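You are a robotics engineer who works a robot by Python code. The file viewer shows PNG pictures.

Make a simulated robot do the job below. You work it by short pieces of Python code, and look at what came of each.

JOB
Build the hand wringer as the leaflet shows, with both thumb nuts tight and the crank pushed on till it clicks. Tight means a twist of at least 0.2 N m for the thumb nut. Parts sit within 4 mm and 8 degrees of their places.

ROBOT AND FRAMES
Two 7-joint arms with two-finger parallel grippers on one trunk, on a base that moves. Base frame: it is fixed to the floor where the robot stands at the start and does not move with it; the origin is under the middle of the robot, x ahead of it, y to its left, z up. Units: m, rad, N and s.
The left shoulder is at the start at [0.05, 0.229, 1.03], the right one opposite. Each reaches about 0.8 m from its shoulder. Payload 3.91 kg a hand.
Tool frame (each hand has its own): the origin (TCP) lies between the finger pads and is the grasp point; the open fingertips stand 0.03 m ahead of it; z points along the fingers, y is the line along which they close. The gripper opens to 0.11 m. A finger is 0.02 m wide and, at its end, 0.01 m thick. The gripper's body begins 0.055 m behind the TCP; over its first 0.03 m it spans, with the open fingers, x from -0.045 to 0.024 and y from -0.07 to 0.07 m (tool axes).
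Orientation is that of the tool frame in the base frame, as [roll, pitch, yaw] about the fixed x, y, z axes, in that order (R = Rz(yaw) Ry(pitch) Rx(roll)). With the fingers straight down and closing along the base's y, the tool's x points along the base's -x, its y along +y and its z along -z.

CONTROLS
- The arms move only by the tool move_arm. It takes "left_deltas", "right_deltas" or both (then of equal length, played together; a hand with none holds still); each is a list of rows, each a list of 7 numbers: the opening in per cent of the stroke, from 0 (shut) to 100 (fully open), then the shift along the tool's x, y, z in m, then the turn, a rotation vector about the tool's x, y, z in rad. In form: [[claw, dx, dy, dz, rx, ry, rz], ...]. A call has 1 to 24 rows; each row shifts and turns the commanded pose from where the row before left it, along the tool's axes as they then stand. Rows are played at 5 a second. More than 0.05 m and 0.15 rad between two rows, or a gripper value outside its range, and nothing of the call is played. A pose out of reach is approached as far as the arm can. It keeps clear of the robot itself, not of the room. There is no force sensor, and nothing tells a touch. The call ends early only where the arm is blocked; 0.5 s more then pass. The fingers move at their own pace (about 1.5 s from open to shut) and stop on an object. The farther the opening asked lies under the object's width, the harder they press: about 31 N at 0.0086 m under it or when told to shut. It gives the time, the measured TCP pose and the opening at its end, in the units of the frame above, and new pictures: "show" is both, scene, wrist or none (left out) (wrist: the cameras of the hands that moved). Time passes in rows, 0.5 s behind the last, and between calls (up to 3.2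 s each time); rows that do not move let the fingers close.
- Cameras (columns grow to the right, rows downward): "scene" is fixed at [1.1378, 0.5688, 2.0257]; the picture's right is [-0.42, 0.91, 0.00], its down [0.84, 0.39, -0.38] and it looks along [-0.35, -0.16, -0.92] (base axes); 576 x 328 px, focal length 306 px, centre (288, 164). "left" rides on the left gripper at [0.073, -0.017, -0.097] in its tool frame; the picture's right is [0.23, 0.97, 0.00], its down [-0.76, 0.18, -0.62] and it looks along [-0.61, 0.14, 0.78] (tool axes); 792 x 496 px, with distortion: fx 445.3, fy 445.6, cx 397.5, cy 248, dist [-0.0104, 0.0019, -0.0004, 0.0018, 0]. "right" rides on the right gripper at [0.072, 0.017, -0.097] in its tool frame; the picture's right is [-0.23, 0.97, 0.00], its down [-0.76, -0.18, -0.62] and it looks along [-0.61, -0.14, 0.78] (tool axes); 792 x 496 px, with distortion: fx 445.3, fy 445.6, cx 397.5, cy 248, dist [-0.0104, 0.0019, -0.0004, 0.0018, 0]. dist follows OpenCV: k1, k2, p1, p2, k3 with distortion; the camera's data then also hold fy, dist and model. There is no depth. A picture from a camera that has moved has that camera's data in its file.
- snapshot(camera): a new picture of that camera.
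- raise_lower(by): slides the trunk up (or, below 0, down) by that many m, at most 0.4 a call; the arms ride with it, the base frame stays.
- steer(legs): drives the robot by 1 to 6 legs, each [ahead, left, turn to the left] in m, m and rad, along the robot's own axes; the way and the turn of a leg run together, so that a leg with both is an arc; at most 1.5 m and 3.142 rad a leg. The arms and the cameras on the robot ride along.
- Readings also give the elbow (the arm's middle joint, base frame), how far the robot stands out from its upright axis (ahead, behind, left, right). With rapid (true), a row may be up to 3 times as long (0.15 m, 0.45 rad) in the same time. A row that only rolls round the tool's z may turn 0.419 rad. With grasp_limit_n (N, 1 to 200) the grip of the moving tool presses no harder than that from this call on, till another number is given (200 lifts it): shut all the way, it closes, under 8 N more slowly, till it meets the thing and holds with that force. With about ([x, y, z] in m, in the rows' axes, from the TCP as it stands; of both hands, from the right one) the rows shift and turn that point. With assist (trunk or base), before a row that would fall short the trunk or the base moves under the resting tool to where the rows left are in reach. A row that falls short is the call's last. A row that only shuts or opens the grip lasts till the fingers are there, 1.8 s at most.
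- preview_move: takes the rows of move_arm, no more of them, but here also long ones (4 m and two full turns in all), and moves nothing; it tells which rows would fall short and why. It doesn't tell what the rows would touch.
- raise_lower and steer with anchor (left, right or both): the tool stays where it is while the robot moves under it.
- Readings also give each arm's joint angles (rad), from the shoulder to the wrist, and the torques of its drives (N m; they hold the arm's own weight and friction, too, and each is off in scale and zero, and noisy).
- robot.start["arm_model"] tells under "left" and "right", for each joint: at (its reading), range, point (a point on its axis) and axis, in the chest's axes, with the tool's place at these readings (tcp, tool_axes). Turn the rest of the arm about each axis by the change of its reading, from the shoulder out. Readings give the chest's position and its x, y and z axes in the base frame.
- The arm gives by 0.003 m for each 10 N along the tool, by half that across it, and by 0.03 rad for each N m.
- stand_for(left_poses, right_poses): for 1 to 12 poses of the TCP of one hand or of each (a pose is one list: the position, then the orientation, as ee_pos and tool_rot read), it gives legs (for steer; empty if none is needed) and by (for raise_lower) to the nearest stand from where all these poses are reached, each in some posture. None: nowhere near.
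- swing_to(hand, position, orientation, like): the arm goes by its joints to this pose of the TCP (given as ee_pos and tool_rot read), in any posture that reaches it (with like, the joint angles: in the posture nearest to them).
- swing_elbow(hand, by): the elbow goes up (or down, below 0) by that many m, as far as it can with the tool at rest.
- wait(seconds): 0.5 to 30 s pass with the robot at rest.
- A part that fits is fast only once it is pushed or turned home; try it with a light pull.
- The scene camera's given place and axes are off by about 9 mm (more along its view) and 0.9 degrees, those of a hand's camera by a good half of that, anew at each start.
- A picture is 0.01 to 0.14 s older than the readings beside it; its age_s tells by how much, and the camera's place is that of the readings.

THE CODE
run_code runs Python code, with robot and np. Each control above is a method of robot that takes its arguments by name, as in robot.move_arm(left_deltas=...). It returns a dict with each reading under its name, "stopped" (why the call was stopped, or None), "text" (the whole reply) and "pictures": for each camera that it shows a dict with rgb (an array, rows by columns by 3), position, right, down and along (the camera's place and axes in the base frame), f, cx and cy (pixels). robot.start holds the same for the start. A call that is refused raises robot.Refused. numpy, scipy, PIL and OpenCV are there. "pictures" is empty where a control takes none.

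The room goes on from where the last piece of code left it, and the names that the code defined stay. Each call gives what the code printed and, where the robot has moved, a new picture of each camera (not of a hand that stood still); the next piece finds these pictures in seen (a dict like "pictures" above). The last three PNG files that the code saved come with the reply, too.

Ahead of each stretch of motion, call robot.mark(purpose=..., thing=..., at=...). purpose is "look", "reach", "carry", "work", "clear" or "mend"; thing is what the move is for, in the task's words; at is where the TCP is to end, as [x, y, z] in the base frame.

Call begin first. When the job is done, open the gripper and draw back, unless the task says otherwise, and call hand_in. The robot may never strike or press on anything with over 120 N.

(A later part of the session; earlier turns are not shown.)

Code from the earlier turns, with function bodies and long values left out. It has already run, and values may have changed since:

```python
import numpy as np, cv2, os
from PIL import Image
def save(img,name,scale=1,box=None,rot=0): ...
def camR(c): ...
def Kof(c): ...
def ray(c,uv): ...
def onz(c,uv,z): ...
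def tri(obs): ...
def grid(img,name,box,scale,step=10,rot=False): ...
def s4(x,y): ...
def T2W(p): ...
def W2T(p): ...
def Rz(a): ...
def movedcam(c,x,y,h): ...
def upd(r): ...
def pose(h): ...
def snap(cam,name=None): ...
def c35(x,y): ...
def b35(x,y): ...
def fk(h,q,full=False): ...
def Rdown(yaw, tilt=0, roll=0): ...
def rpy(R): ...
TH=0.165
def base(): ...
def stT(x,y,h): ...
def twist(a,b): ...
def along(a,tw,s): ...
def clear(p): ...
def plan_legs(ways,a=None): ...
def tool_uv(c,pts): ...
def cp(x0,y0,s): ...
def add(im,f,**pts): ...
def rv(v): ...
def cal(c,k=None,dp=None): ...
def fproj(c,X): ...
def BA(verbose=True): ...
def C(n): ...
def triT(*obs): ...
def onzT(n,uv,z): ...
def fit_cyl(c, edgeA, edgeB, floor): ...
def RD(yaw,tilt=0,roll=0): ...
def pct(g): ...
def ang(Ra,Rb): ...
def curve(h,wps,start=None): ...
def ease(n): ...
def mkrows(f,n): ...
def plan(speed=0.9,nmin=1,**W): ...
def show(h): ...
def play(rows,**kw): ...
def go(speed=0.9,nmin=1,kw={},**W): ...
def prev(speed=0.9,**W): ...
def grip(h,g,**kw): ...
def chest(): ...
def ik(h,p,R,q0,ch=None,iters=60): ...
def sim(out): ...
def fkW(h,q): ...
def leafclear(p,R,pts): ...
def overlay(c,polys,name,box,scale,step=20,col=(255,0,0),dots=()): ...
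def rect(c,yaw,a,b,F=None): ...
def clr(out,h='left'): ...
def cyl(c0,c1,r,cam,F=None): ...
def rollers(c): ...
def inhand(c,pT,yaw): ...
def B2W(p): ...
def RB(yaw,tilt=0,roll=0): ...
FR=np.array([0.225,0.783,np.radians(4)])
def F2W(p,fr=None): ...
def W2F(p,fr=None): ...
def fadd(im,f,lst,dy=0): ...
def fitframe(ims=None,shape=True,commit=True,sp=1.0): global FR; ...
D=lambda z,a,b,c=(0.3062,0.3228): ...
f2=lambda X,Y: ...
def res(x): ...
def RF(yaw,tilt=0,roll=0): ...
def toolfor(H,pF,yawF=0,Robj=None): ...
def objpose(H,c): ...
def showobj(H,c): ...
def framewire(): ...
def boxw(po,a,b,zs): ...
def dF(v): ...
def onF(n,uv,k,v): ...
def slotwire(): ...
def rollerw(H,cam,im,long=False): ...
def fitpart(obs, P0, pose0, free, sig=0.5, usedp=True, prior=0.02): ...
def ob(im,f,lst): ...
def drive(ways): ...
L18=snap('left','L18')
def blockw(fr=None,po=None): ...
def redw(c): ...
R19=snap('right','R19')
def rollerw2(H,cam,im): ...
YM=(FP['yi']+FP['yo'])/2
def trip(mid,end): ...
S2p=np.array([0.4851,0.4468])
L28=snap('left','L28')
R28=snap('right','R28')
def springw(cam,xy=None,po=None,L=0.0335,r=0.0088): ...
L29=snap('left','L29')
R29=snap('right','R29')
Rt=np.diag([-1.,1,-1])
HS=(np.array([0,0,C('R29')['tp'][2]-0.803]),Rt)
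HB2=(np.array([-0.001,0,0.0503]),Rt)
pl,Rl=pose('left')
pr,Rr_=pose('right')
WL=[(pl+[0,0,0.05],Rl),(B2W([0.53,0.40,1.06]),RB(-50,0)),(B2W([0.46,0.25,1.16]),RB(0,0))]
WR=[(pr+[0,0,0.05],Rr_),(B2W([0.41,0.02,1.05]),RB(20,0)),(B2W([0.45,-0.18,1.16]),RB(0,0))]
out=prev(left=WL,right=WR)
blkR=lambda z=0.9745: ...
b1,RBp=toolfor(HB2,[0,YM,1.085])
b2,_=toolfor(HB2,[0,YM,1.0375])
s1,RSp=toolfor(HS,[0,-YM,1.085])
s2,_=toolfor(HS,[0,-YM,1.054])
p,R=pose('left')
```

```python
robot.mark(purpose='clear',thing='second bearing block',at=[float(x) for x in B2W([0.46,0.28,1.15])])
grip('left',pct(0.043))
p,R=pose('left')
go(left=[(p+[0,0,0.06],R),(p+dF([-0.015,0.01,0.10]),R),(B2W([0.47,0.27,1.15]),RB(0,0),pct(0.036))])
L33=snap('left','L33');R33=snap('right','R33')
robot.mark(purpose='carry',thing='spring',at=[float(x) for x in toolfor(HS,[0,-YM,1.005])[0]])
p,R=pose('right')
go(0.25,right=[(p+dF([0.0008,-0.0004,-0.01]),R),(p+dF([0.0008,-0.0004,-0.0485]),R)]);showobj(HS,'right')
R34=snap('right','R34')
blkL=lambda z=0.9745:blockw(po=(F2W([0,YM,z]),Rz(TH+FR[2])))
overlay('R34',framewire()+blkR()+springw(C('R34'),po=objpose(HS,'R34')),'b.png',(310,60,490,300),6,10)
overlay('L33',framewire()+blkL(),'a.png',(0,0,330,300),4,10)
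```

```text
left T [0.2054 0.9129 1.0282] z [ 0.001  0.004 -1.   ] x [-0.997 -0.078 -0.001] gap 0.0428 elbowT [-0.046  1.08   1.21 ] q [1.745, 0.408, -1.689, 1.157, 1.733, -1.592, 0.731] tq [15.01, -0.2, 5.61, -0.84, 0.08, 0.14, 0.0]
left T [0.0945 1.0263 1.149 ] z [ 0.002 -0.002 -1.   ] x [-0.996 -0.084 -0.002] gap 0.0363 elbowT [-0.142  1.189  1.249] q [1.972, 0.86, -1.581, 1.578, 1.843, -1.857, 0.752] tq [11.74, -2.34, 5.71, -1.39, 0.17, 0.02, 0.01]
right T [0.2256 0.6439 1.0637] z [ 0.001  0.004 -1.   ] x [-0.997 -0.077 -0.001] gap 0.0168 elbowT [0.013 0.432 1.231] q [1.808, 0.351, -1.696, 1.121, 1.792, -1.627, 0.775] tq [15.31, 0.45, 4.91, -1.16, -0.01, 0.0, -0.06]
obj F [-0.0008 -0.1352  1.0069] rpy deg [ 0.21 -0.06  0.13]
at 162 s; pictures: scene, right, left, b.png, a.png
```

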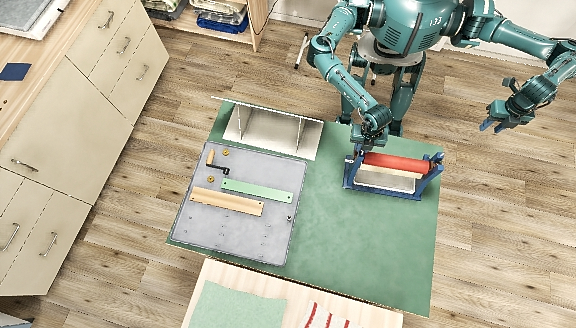

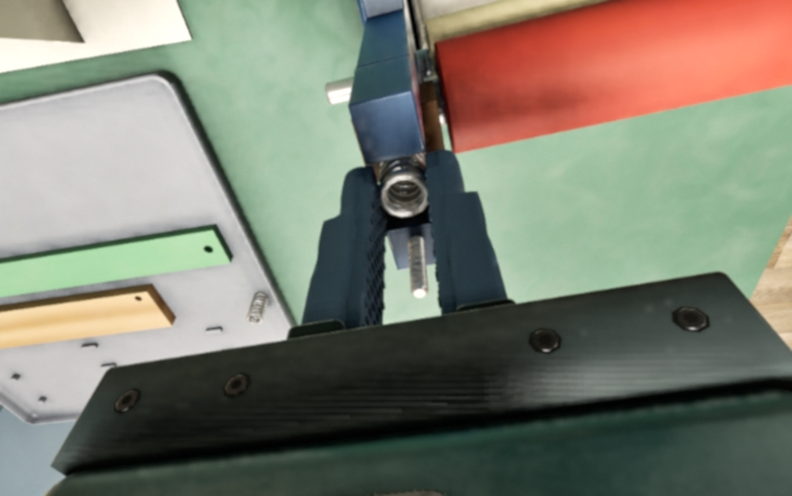

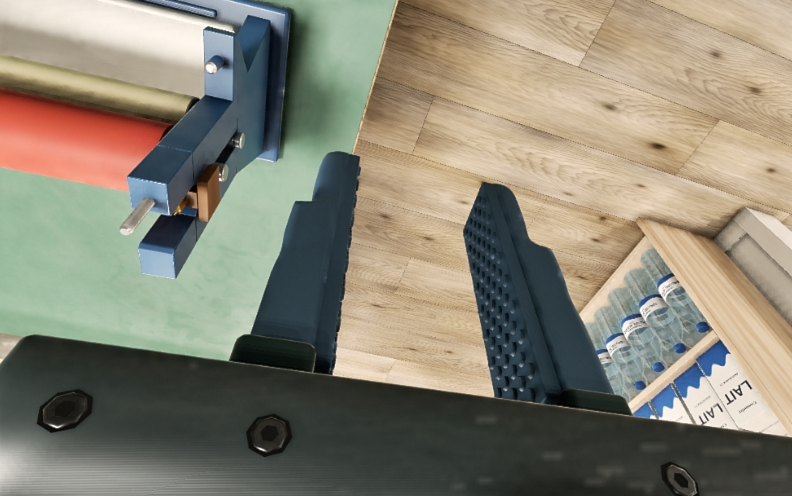

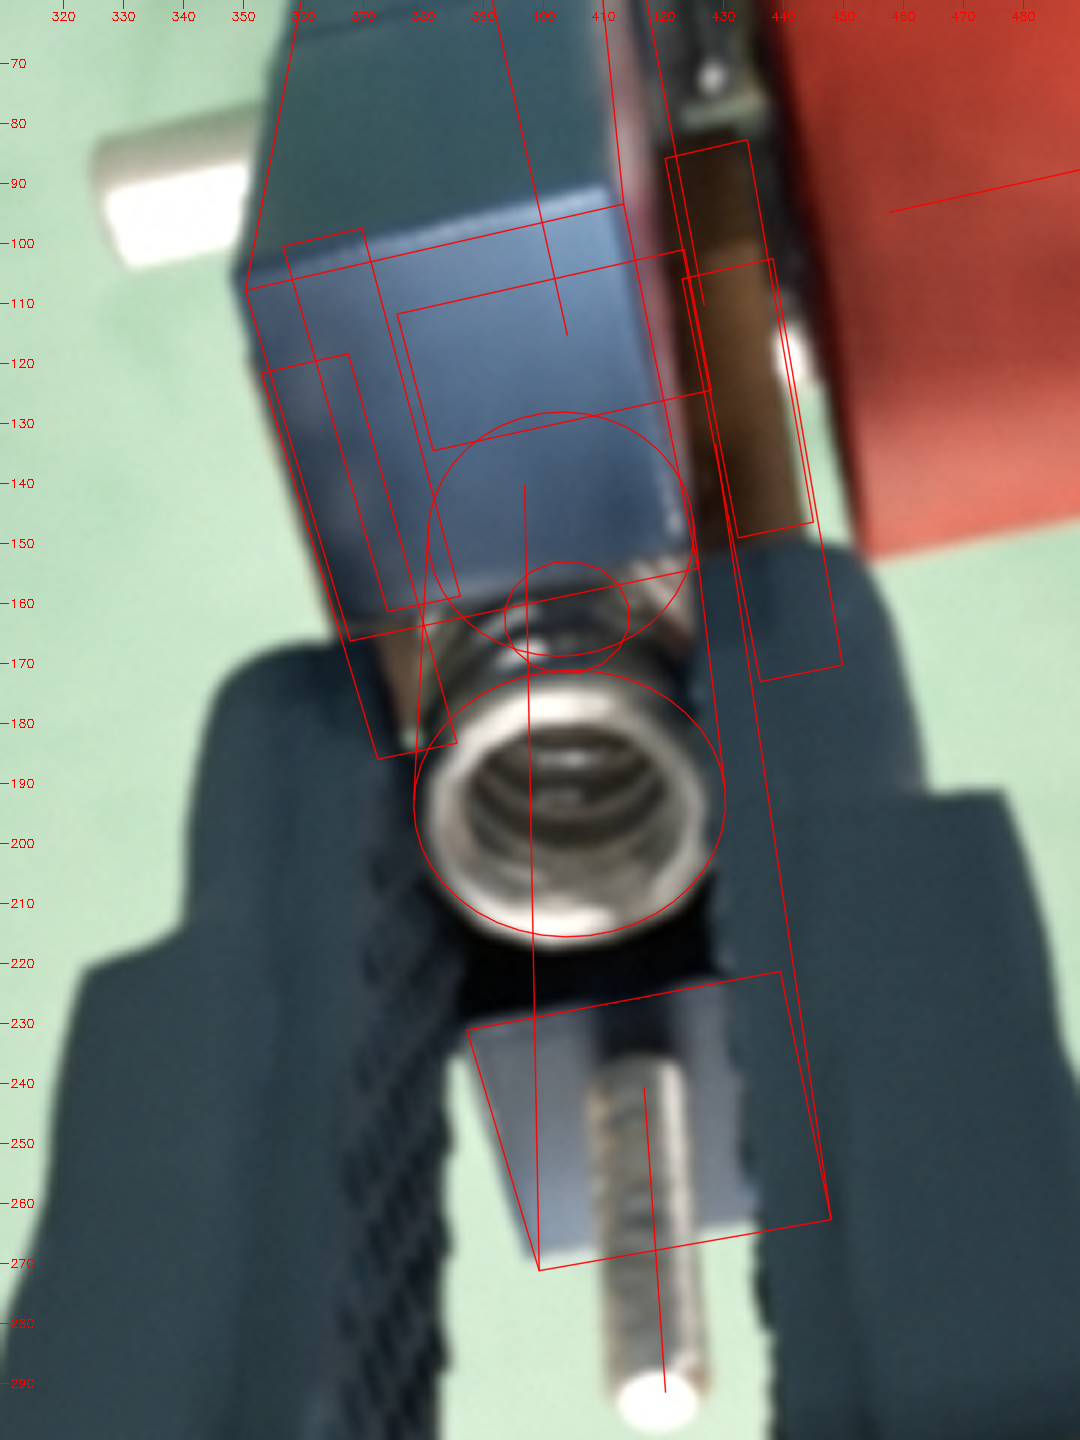

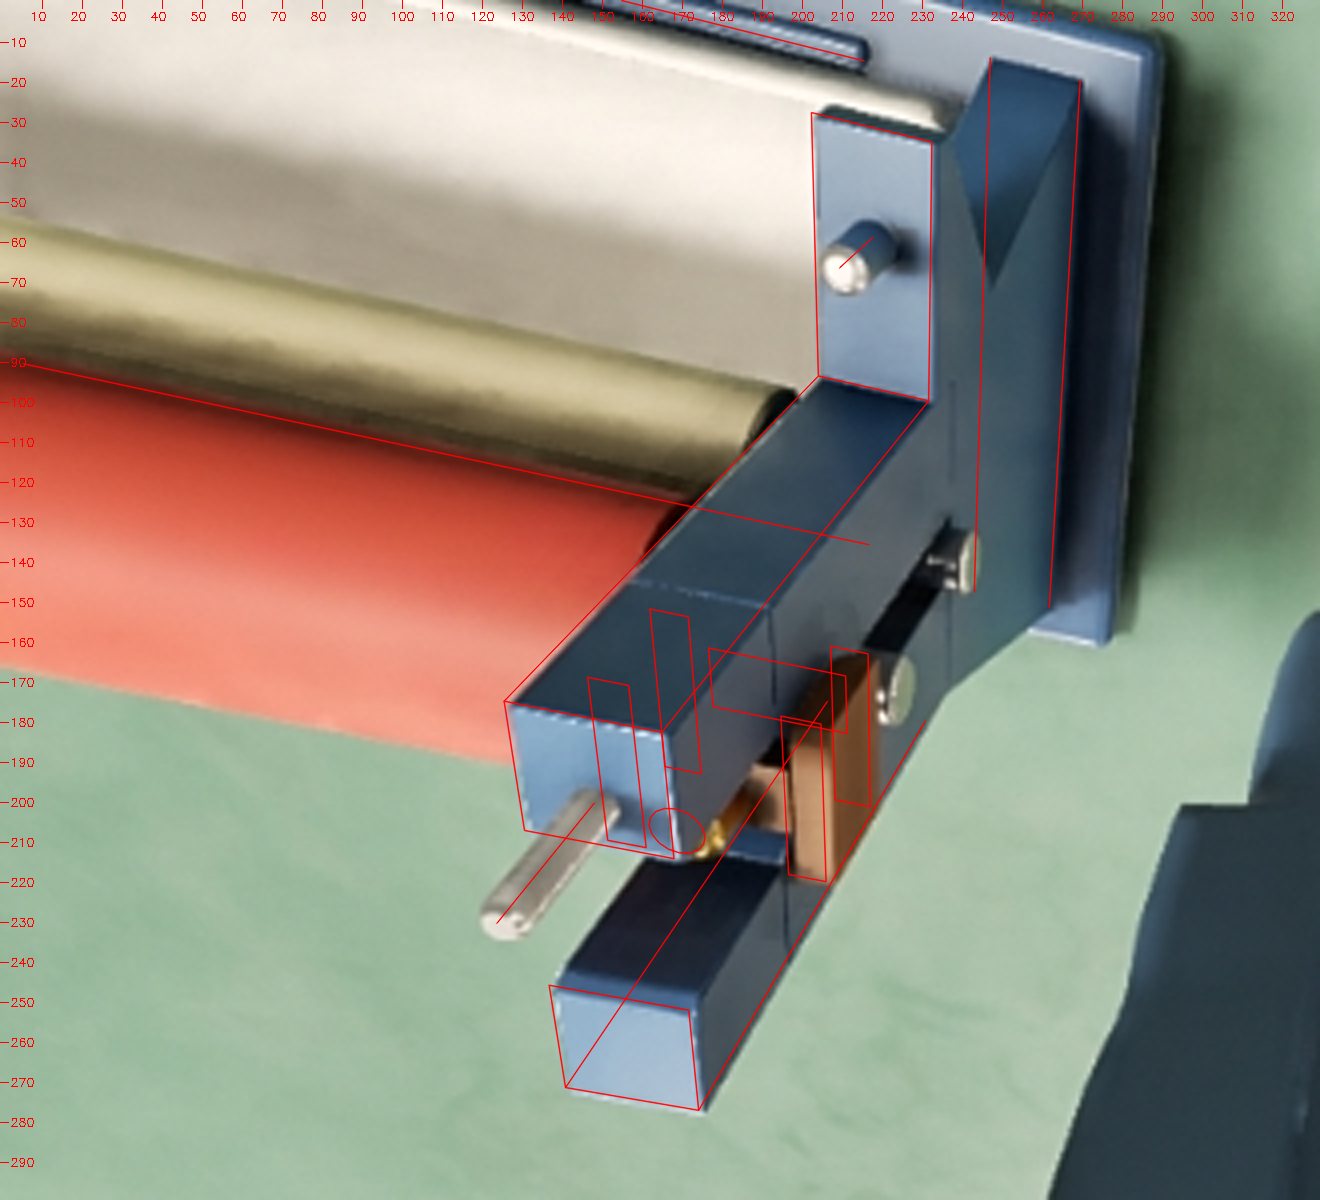

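```python
robot.mark(purpose='clear',thing='spring',at=[float(x) for x in B2W([0.45,-0.15,1.15])])
grip('right',pct(0.028))
R35=snap('right','R35')
p,R=pose('right')
go(right=[(p+[0,0,0.04],R),(p+dF([-0.02,-0.005,0.07]),R,pct(0.04)),(B2W([0.46,-0.15,1.15]),RB(15,0),pct(0.07))])
R36=snap('right','R36')
robot.mark(purpose='reach',thing='second spring',at=[float(x) for x in T2W([*S2p,0.8585])])
trip(stT(-0.33,-0.345,np.radians(18)),stT(0.50,-0.34,np.radians(30)))
show('left');show('right')
sprR=lambda c,s=-1:springw(c,po=(F2W([0,s*YM,1.0035]),np.eye(3)))
overlay('R36',framewire()+blkR()+sprR(C('R36')),'a.png',(280,80,520,330),5,10)
overlay('R35',framewire()+blkR()+sprR(C('R35')),'b.png',(310,60,490,300),5,10)
```

```text
right T [0.2258 0.6438 1.0635] z [ 0.001 -0.003 -1.   ] x [-0.997 -0.074 -0.001] gap 0.0277 elbowT [0.02  0.429 1.231] q [1.808, 0.347, -1.698, 1.121, 1.789, -1.628, 0.777] tq [14.81, 0.93, 5.07, -0.69, 0.08, -0.01, -0.02]
right T [0.1227 0.6043 1.1489] z [ 0.003 -0.    -1.   ] x [-0.939 -0.343 -0.003] gap 0.0704 elbowT [-0.03   0.354  1.27 ] q [2.002, 0.614, -1.604, 1.593, 1.929, -1.773, 0.749] tq [12.6, -0.42, 5.45, -1.18, 0.16, -0.15, 0.04]
leg [-0.192 -1.045  0.226] clear table/cab [0.351 0.515]
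at [-0.3343 -0.3392] 17.6 clock 173.4
leg [ 0.765 -0.338  0.217] clear table/cab [0.34  0.498]
at [ 0.4975 -0.3436] 30.1 clock 178.1
left T [0.7796 0.1274 1.1496] z [ 0.    -0.001 -1.   ] x [-0.867 -0.498 -0.   ] gap 0.0363 elbowT [0.497 0.175 1.249] q [1.976, 0.857, -1.58, 1.573, 1.845, -1.862, 0.752] tq [11.46, -1.9, 5.62, -1.23, 0.03, 0.12, -0.03]
right T [ 0.9819 -0.2446  1.1484] z [ 0. -0. -1.] x [-0.708 -0.706  0.   ] gap 0.0704 elbowT [ 0.954 -0.536  1.27 ] q [2.0, 0.613, -1.604, 1.592, 1.93, -1.775, 0.749] tq [12.96, -0.31, 5.2, -1.54, 0.06, -0.14, 0.07]
at 178 s; pictures: scene, right, left, a.png, b.png
```

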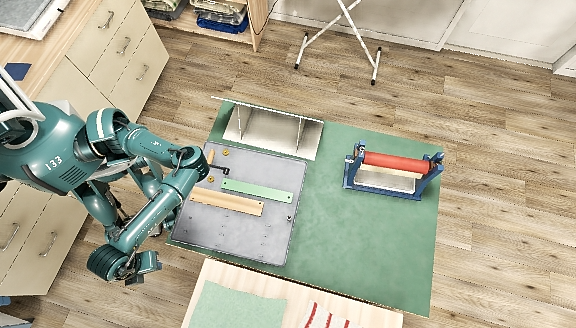

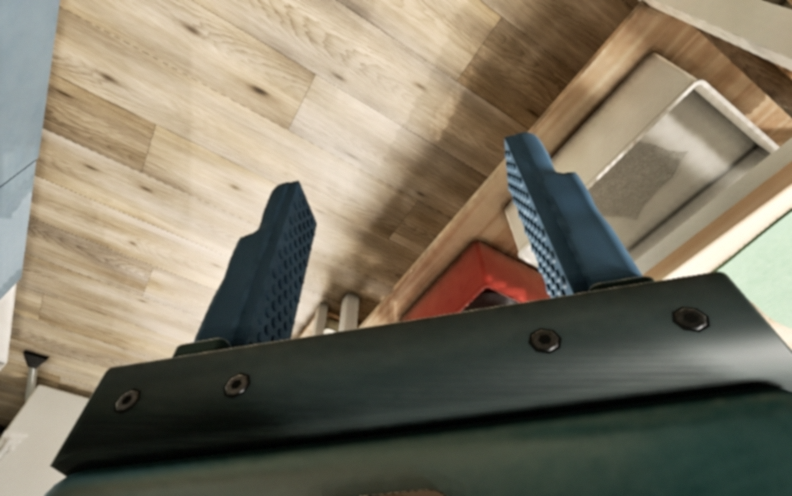

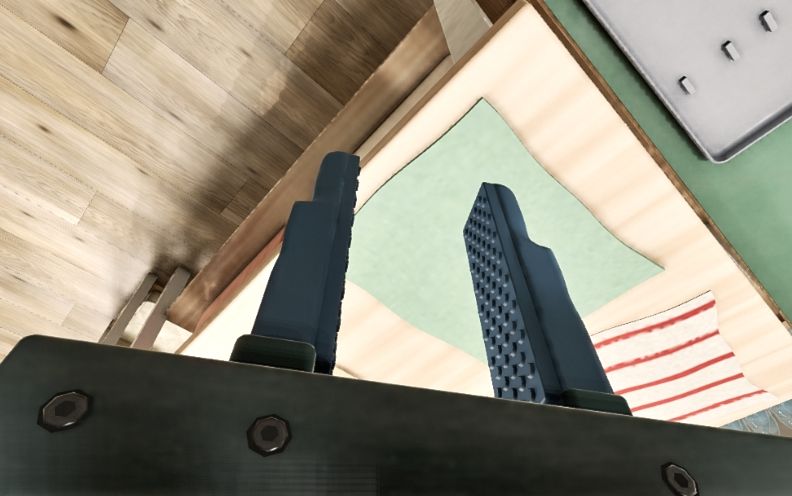

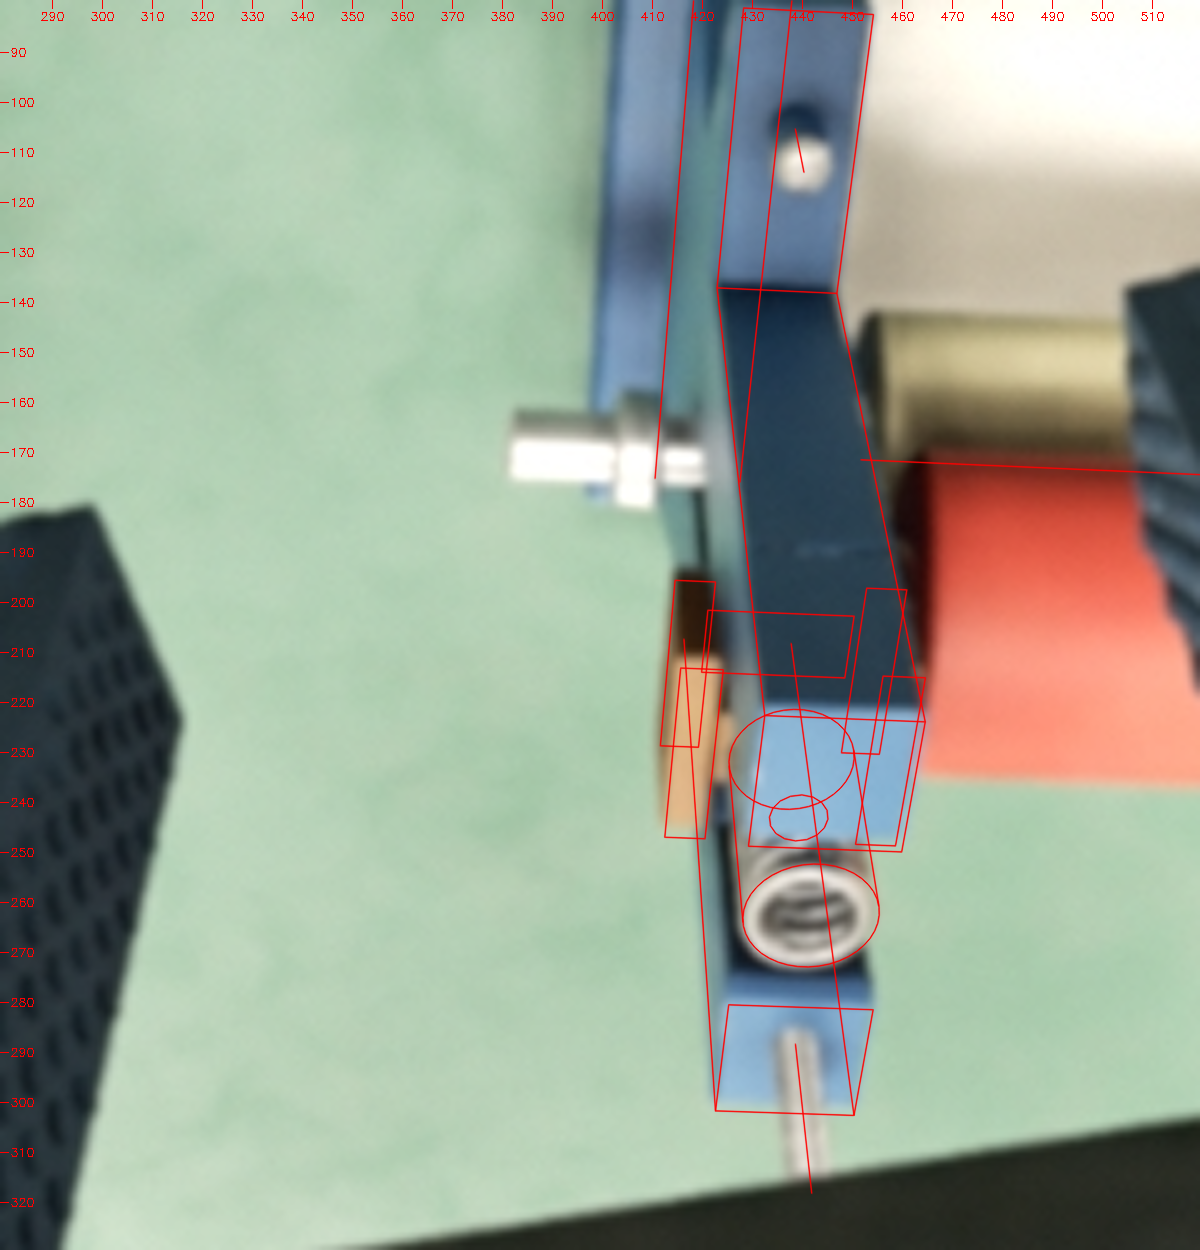

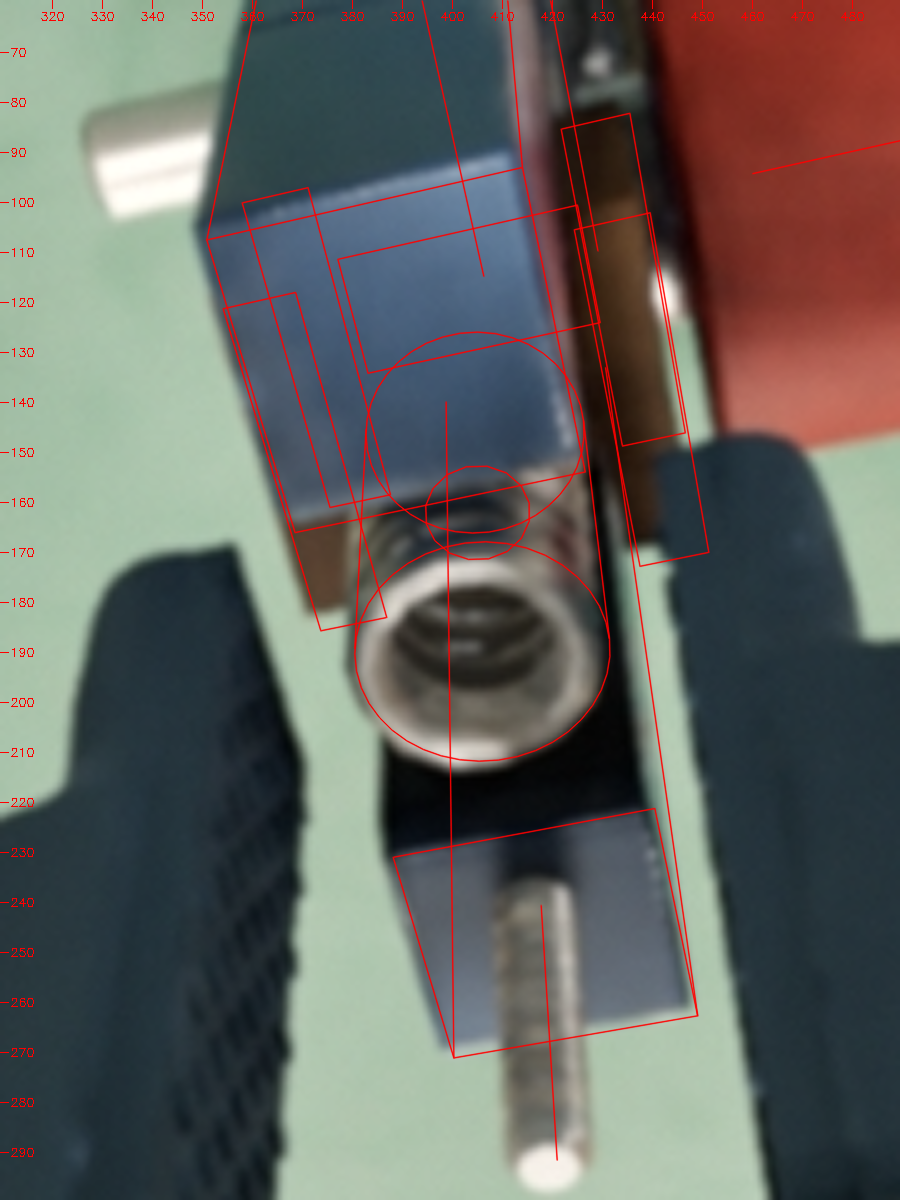

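```python
S2p=np.array([0.4853,0.4462])
Rs=RD(35,0);gS=T2W([*S2p,0.8585])
WL=[(T2W([0.56,0.38,1.04]),Rs,pct(0.035)),(gS+[0,0,0.04],Rs,pct(0.034))]
out=prev(0.85,left=WL+[(gS,Rs)]);sim(out);print(clr(out).min())
go(0.85,left=WL)
L37=snap('left','L37')
overlay('L37',springw(C('L37'),S2p),'a.png',(320,50,520,250),5,10)
```

```text
16 rows: every row is in reach
left 0 tcp [0.78  0.127 1.15 ] wr [0.78  0.127 1.34 ] el [0.497 0.173 1.248] q [ 1.98  0.86 -1.58  1.57  1.84 -1.86  0.75] 0.0
left 3 tcp [0.711 0.213 1.139] wr [0.711 0.213 1.329] el [0.429 0.185 1.226] q [ 1.98  1.09 -1.6   1.56  1.76 -1.91  0.52] 0.0
left 6 tcp [0.637 0.299 1.102] wr [0.637 0.299 1.292] el [0.375 0.184 1.2  ] q [ 1.95  1.28 -1.64  1.45  1.65 -1.88  0.23] 0.0
left 9 tcp [0.572 0.368 1.051] wr [0.572 0.368 1.241] el [0.347 0.178 1.183] q [ 1.88  1.39 -1.69  1.29  1.57 -1.77 -0.03] 0.0
left 12 tcp [0.509 0.426 0.974] wr [0.509 0.426 1.164] el [0.34  0.177 1.169] q [ 1.74  1.42 -1.77  1.04  1.61 -1.55 -0.3 ] 0.0
left 15 tcp [0.485 0.446 0.874] wr [0.485 0.446 1.064] el [0.365 0.183 1.147] q [ 1.47  1.33 -1.86  0.82  1.83 -1.28 -0.46] 0.0
left 16 tcp [0.485 0.446 0.858] wr [0.485 0.446 1.048] el [0.37  0.184 1.142] q [ 1.42  1.31 -1.87  0.79  1.87 -1.24 -0.48] 0.0
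0.151
left T [0.4854 0.4445 0.8989] z [ 0.005 -0.004 -1.   ] x [-0.819 -0.574 -0.002] gap 0.0342 elbowT [0.354 0.181 1.151] q [1.449, 1.365, -1.723, 0.855, 1.738, -1.349, -0.438] tq [6.83, 1.34, 4.04, -1.18, 0.04, 0.23, 0.05]
at 182 s; pictures: scene, left, a.png
```

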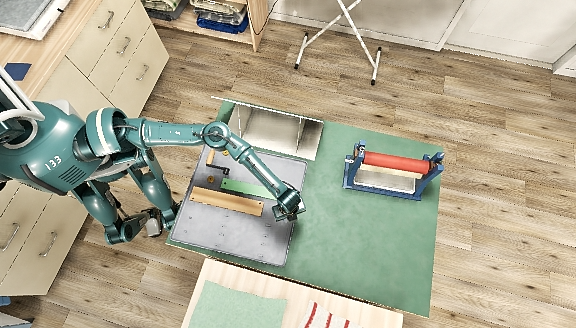

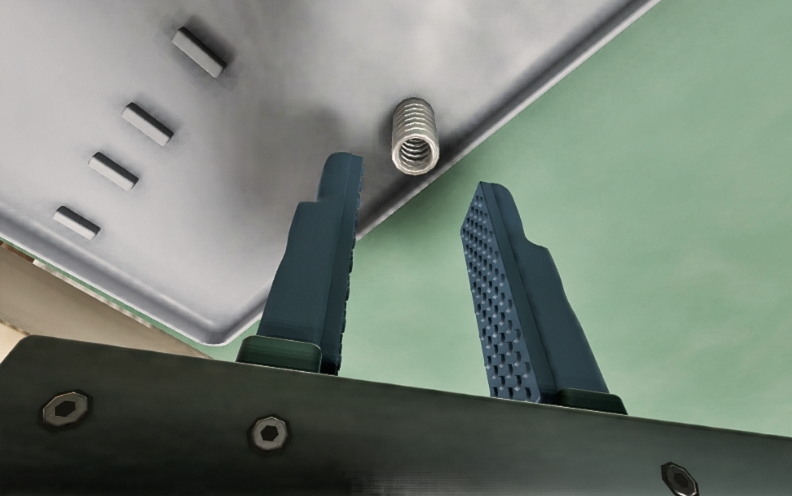

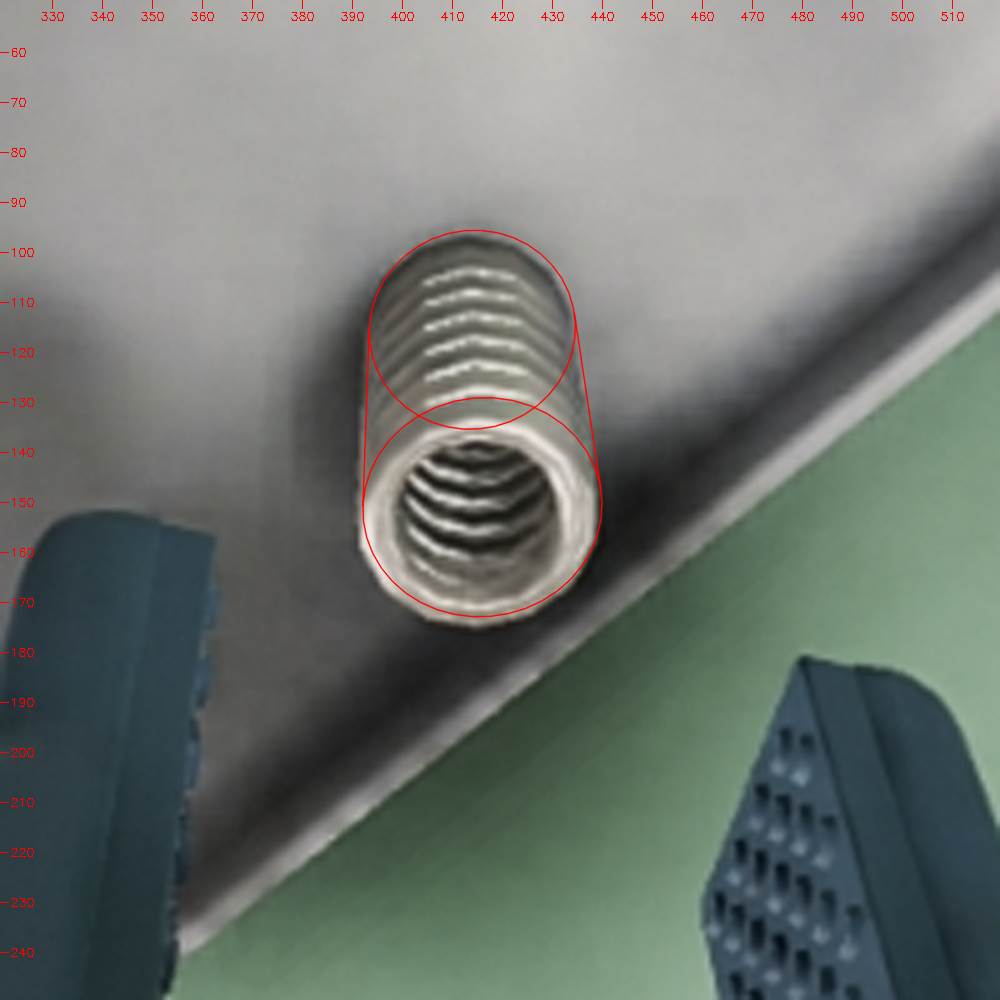

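```python
go(0.5,left=[(gS-Rs[:,0]*0.0004,Rs,pct(0.032))])
grip('left',0)
L38=snap('left','L38')
HS2=(np.array([0,0,C('L38')['tp'][2]-0.803]),Rt);print(HS2[0])
robot.mark(purpose='carry',thing='second spring',at=[float(x) for x in F2W([0,YM,1.062])])
p,R=pose('left')
go(left=[(p+[0,0,0.05],R),(T2W([0.60,0.35,1.06]),R),(B2W([0.46,0.24,1.16]),RB(0,0))])
L39=snap('left','L39')
robot.mark(purpose='reach',thing='top bar',at=[float(x) for x in T2W([0.478,0.182,0.836])])
drive([stT(0.35,-0.338,np.radians(72))]);show('left');show('right')
R40=snap('right','R40');L40=snap('left','L40')
overlay('L39',springw(C('L39'),po=objpose(HS2,'L39'),L=0.035),'a.png',(330,90,510,270),5,10)
```

```text
left T [0.4867 0.4465 0.8561] z [-0.003  0.002 -1.   ] x [-0.818 -0.576  0.001] gap 0.032 elbowT [0.371 0.186 1.135] q [1.325, 1.306, -1.73, 0.78, 1.808, -1.248, -0.469] tq [7.88, 2.87, 3.95, -1.44, -0.03, 0.01, -0.04]
left T [0.4869 0.4466 0.8563] z [-0.003  0.002 -1.   ] x [-0.818 -0.576  0.001] gap 0.0169 elbowT [0.371 0.186 1.135] q [1.325, 1.306, -1.73, 0.78, 1.808, -1.248, -0.469] tq [7.22, 3.77, 3.69, -1.02, 0.0, 0.04, 0.02]
[0.     0.     0.0533]
left T [0.7728 0.0939 1.159 ] z [-0.003 -0.    -1.   ] x [-0.869 -0.496  0.003] gap 0.0168 elbowT [0.496 0.168 1.26 ] q [2.021, 0.843, -1.593, 1.656, 1.906, -1.857, 0.853] tq [10.64, -1.67, 5.72, -1.81, 0.07, 0.17, -0.07]
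leg [-0.091  0.121  0.732] clear table/cab [0.327 0.516]
at [ 0.3557 -0.333 ] 71.6 clock 189.6
left T [0.2657 0.1682 1.1581] z [-0.003 -0.003 -1.   ] x [-0.319 -0.948  0.004] gap 0.0168 elbowT [0.01  0.042 1.26 ] q [2.021, 0.845, -1.593, 1.656, 1.906, -1.857, 0.852] tq [11.07, -1.85, 5.76, -1.36, 0.07, 0.19, -0.02]
right T [0.6458 0.0562 1.1495] z [ 0.003 -0.001 -1.   ] x [-0.058 -0.998  0.001] gap 0.0704 elbowT [ 0.819 -0.181  1.271] q [1.997, 0.614, -1.606, 1.597, 1.927, -1.772, 0.75] tq [12.23, -0.49, 5.31, -1.45, 0.03, -0.1, 0.01]
at 190 s; pictures: scene, right, left, a.png
```

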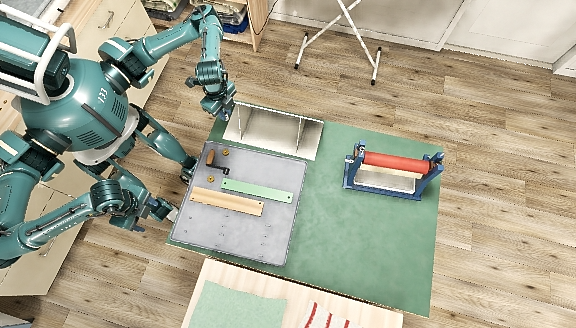

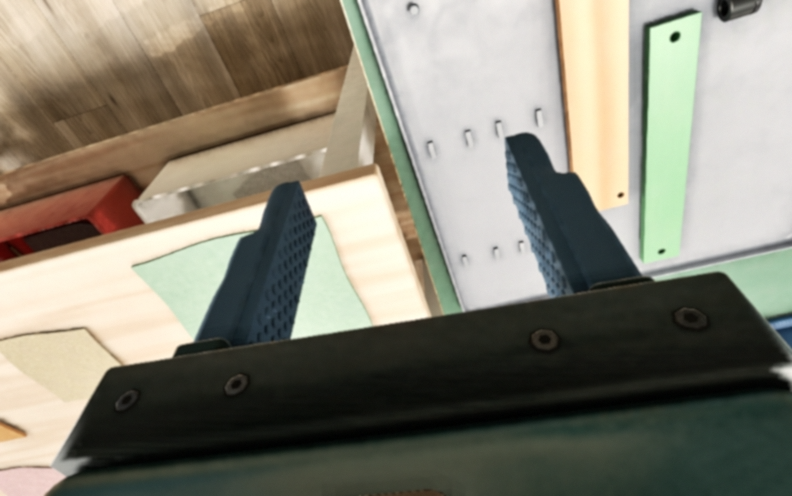

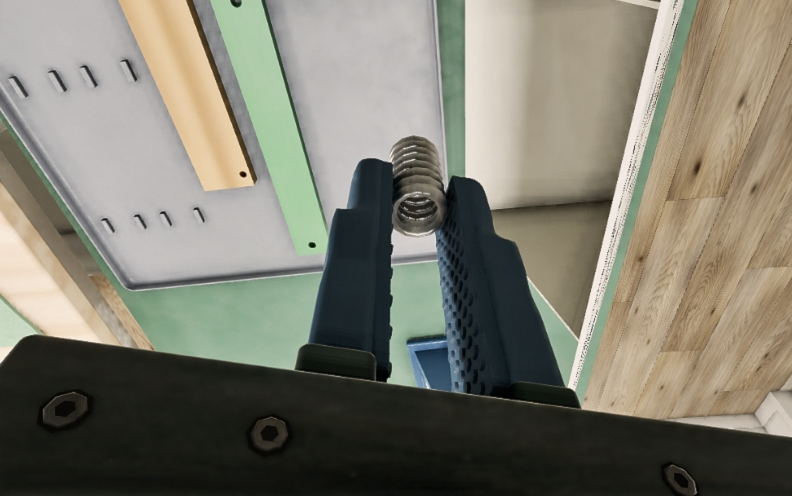

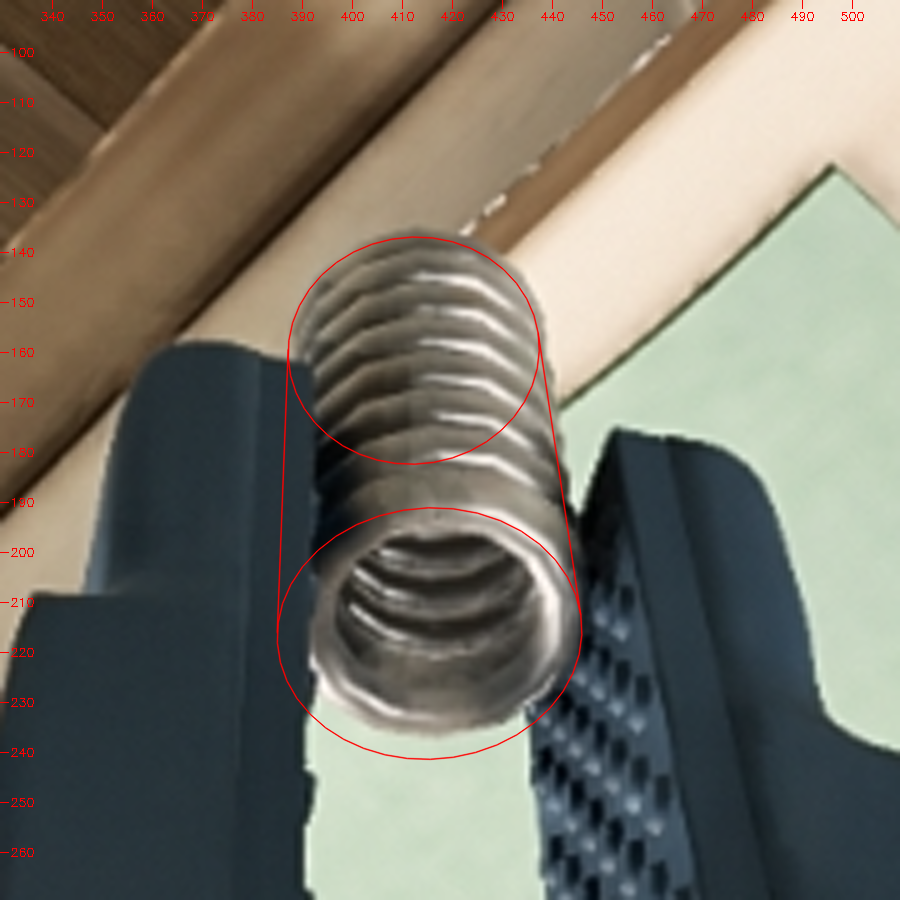

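```python
a=grid(R28['rgb'],None,(470,10,650,140),4,20);b=grid(R29['rgb'],None,(490,40,690,170),4,20)
c=grid(L28['rgb'],None,(220,115,400,245),4,20);d=grid(L29['rgb'],None,(130,160,330,290),4,20)
e=grid(R19['rgb'],None,(540,150,720,280),4,20);f=grid(L18['rgb'],None,(380,130,580,260),4,20)
Image.fromarray(np.vstack([np.hstack([a,b]),np.hstack([c,d]),np.hstack([e,f])])).save('a.png')
```

```text
at 190 s; pictures: a.png
```

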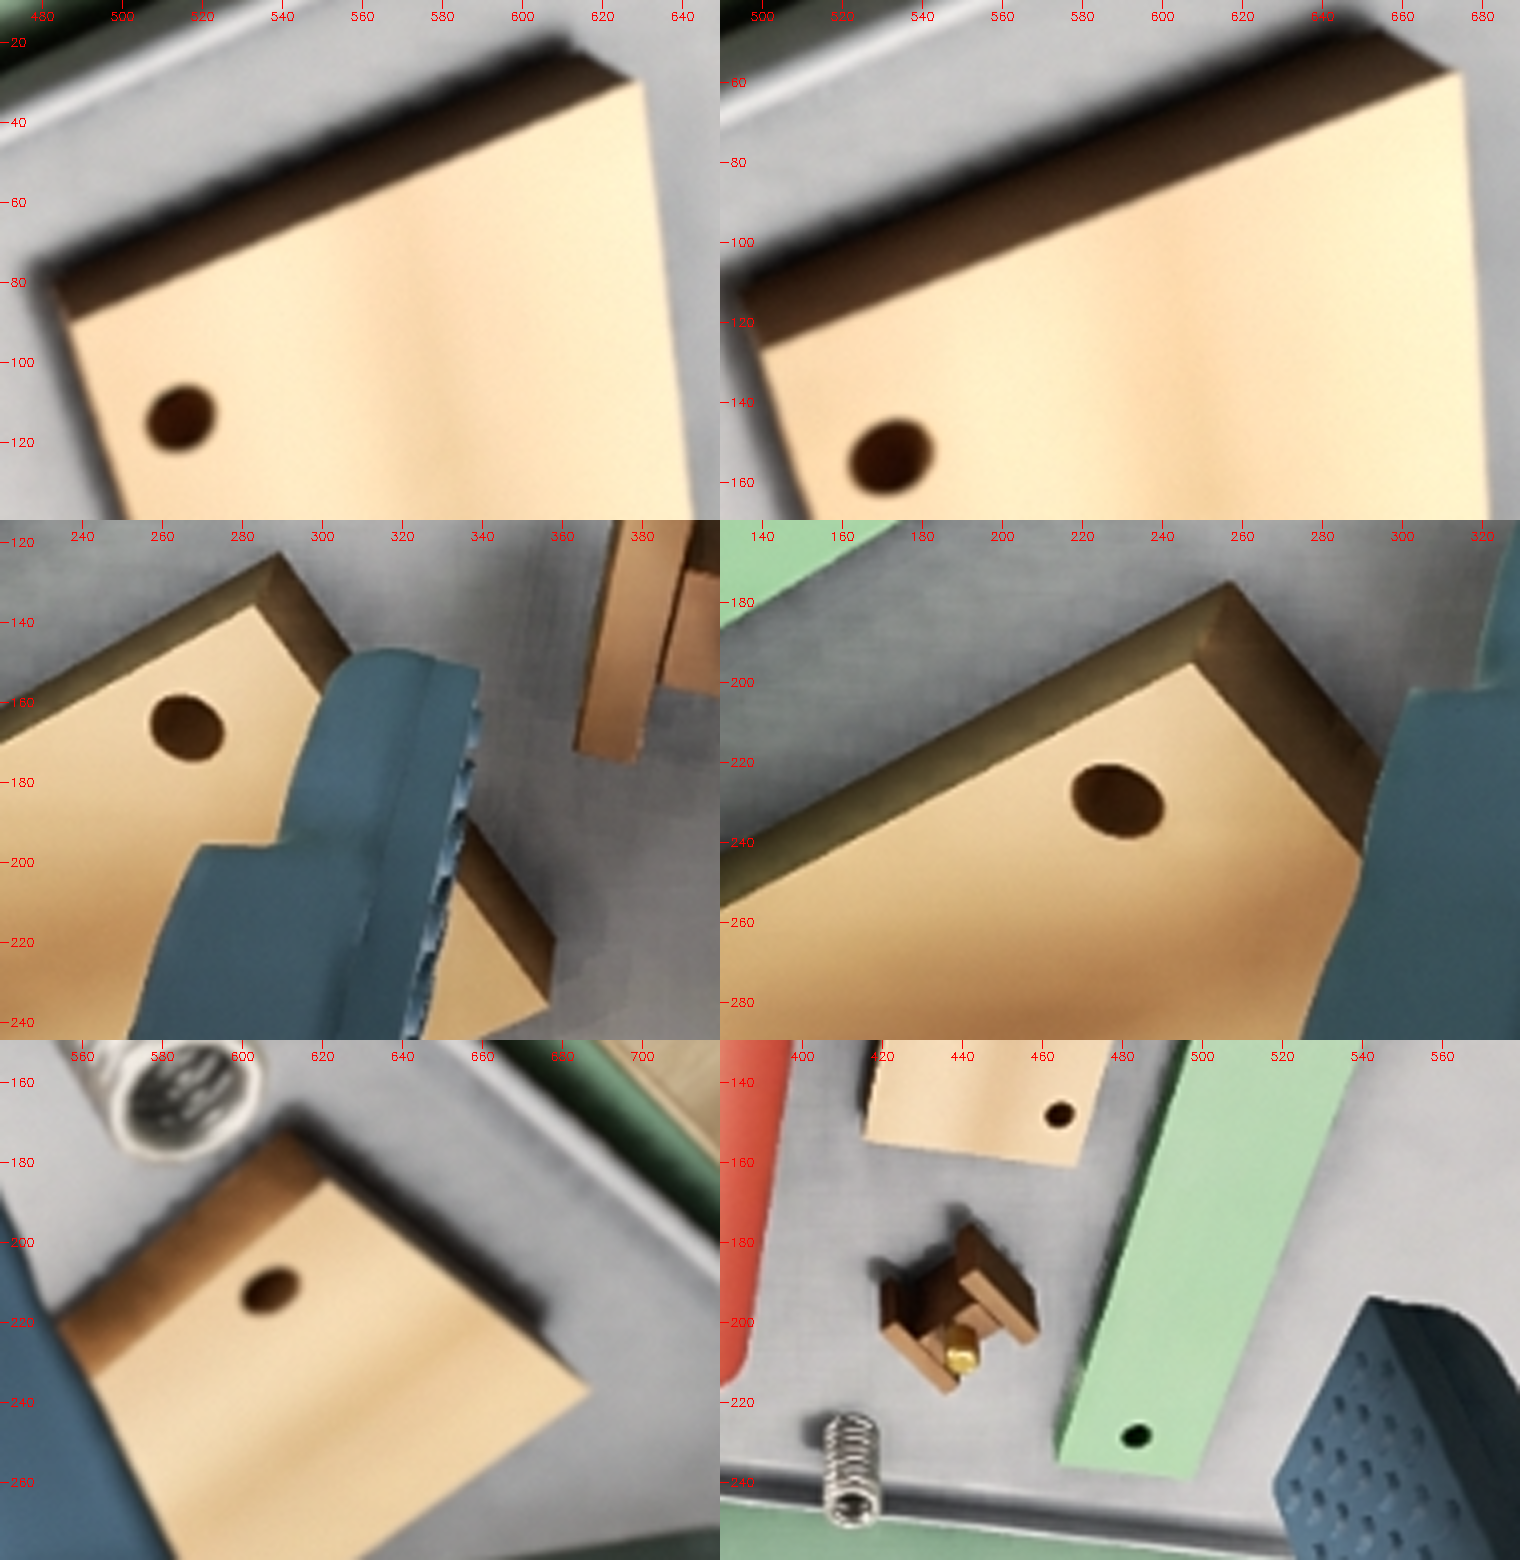

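```python
def sub(x0,y0,s,dx,dy): return lambda X,Y:cp(x0,y0,s)(X-dx,Y-dy)
o=ob('R28',sub(470,10,4,0,0),[('hx,-hy,zt',(181,418)),('a,-b,zt',(69,324)),('-a,-b,zt',(642,78))])
o+=ob('R29',sub(490,40,4,720,0),[('hx,-hy,zt',(891,457)),('a,-b,zt',(760,352)),('-a,-b,zt',(1463,70)),('-a,-b,z0',(1380,30))])
o+=ob('L28',sub(220,115,4,0,520),[('-hx,hy,zt',(187,728)),('-a,b,zt',(255,603)),('a,b,zt',(549,1008)),('-a,b,z0',(280,551)),('a,b,z0',(556,937))])
o+=ob('L29',sub(130,160,4,720,520),[('-hx,hy,zt',(1118,801)),('-a,b,zt',(1193,661)),('-a,b,z0',(1232,580))])
o+=ob('R19',sub(540,150,4,0,1040),[('hx,-hy,zt',(270,1290)),('a,-b,zt',(329,1176)),('-a,-b,zt',(591,1390))])
o+=ob('L18',sub(380,130,4,720,1040),[('-hx,hy,zt',(1059,1114)),('-a,b,zt',(1077,1167)),('a,b,zt',(864,1140))])
o+=ob('L7',None,[('-hx,hy,zt',(39,51)),('-a,b,zt',(97,113.5))])+ob('R5',cp(300,0,3),[('-hx,hy,zt',(1373,144)),('a,b,zt',(1040,298)),('-a,b,zt',(1396,223))])
WP=dict(a=.029,b=.15,hx=.02,hy=.135,zt=.816,z0=.803)
WB,WP=fitpart(o,WP,[0.478,0.182,0.028],WP)
def barw(fr=None,po=None,p=None):
    p=p or WP;F=(lambda v:F2W(v,fr)) if po is None else (lambda v:po[0]+(np.array(v,float)-[0,0,p['z0']])@po[1].T)
    t=np.linspace(0,2*np.pi,17);r=p.get('r',.0035)
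    return [F([[x*p['a'],y*p['b'],z] for x,y in((1,1),(1,-1),(-1,-1),(-1,1),(1,1))]) for z in(p['zt'],p['z0'])]+[F(np.stack([s*p['hx']+r*np.cos(t),-s*p['hy']+r*np.sin(t),0*t+p['zt']],1)) for s in(1,-1)]
Rw=RD(90+np.degrees(WB[2]),0);gW=T2W([WB[0],WB[1],0.8355])
WR=[(T2W([0.51,0.16,1.02]),Rw,pct(0.068)),(gW+[0,0,0.05],Rw,pct(0.066))]
out=prev(0.85,right=WR+[(gW,Rw)]);sim(out)
```

```text
pos [0.4784 0.1817] yaw 1.52 {'a': 0.0288, 'b': 0.1502, 'hx': 0.0208, 'hy': 0.1352, 'zt': 0.8166, 'z0': 0.803} err [0.3 0.  0.1 0.5 0.2 0.8 1.6 0.1 0.2 0.8 0.3 0.6 0.1 0.1 0.2 0.3 0.6 0.4 0.2 0.3 0.3 0.3 0.3 0.2 0.1 0.3]
12 rows: every row is in reach
right 0 tcp [0.646 0.056 1.149] wr [0.645 0.056 1.339] el [ 0.818 -0.181  1.273] q [ 2.    0.61 -1.61  1.6   1.93 -1.77  0.75] 0.0
right 3 tcp [0.571 0.114 1.102] wr [0.571 0.114 1.292] el [ 0.759 -0.118  1.259] q [ 1.9   0.35 -1.64  1.41  1.87 -1.66  0.77] 0.0
right 6 tcp [0.512 0.159 1.024] wr [0.512 0.159 1.214] el [ 0.701 -0.075  1.22 ] q [ 1.76  0.12 -1.7   1.21  1.79 -1.54  0.72] 0.0
right 9 tcp [0.481 0.18  0.917] wr [0.481 0.18  1.107] el [ 0.659 -0.056  1.16 ] q [ 1.57 -0.03 -1.79  1.02  1.69 -1.39  0.69] 0.0
right 12 tcp [0.478 0.182 0.835] wr [0.478 0.182 1.025] el [ 0.639 -0.057  1.114] q [ 1.42 -0.09 -1.86  0.88  1.63 -1.27  0.64] 0.0
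at 190 s; pictures: scene
```

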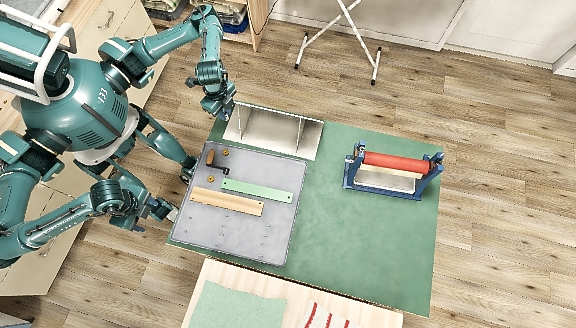

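```python
go(0.8,right=WR+[(gW,Rw,pct(0.066))])
R41=snap('right','R41');L41=snap('left','L41')
overlay('R41',barw(WB),'a.png',(150,0,700,340),2.6)
overlay('L41',barw(WB),'b.png',(60,0,360,260),4)
```

```text
right T [0.479  0.1813 0.8365] z [-0.003  0.003 -1.   ] x [ 0.026 -1.    -0.003] gap 0.0673 elbowT [ 0.644 -0.06   1.109] q [1.419, -0.079, -1.834, 0.899, 1.606, -1.276, 0.644] tq [15.93, -0.04, 3.94, 0.41, 0.0, -0.09, 0.07]
at 192 s; pictures: scene, right, a.png, b.png
```

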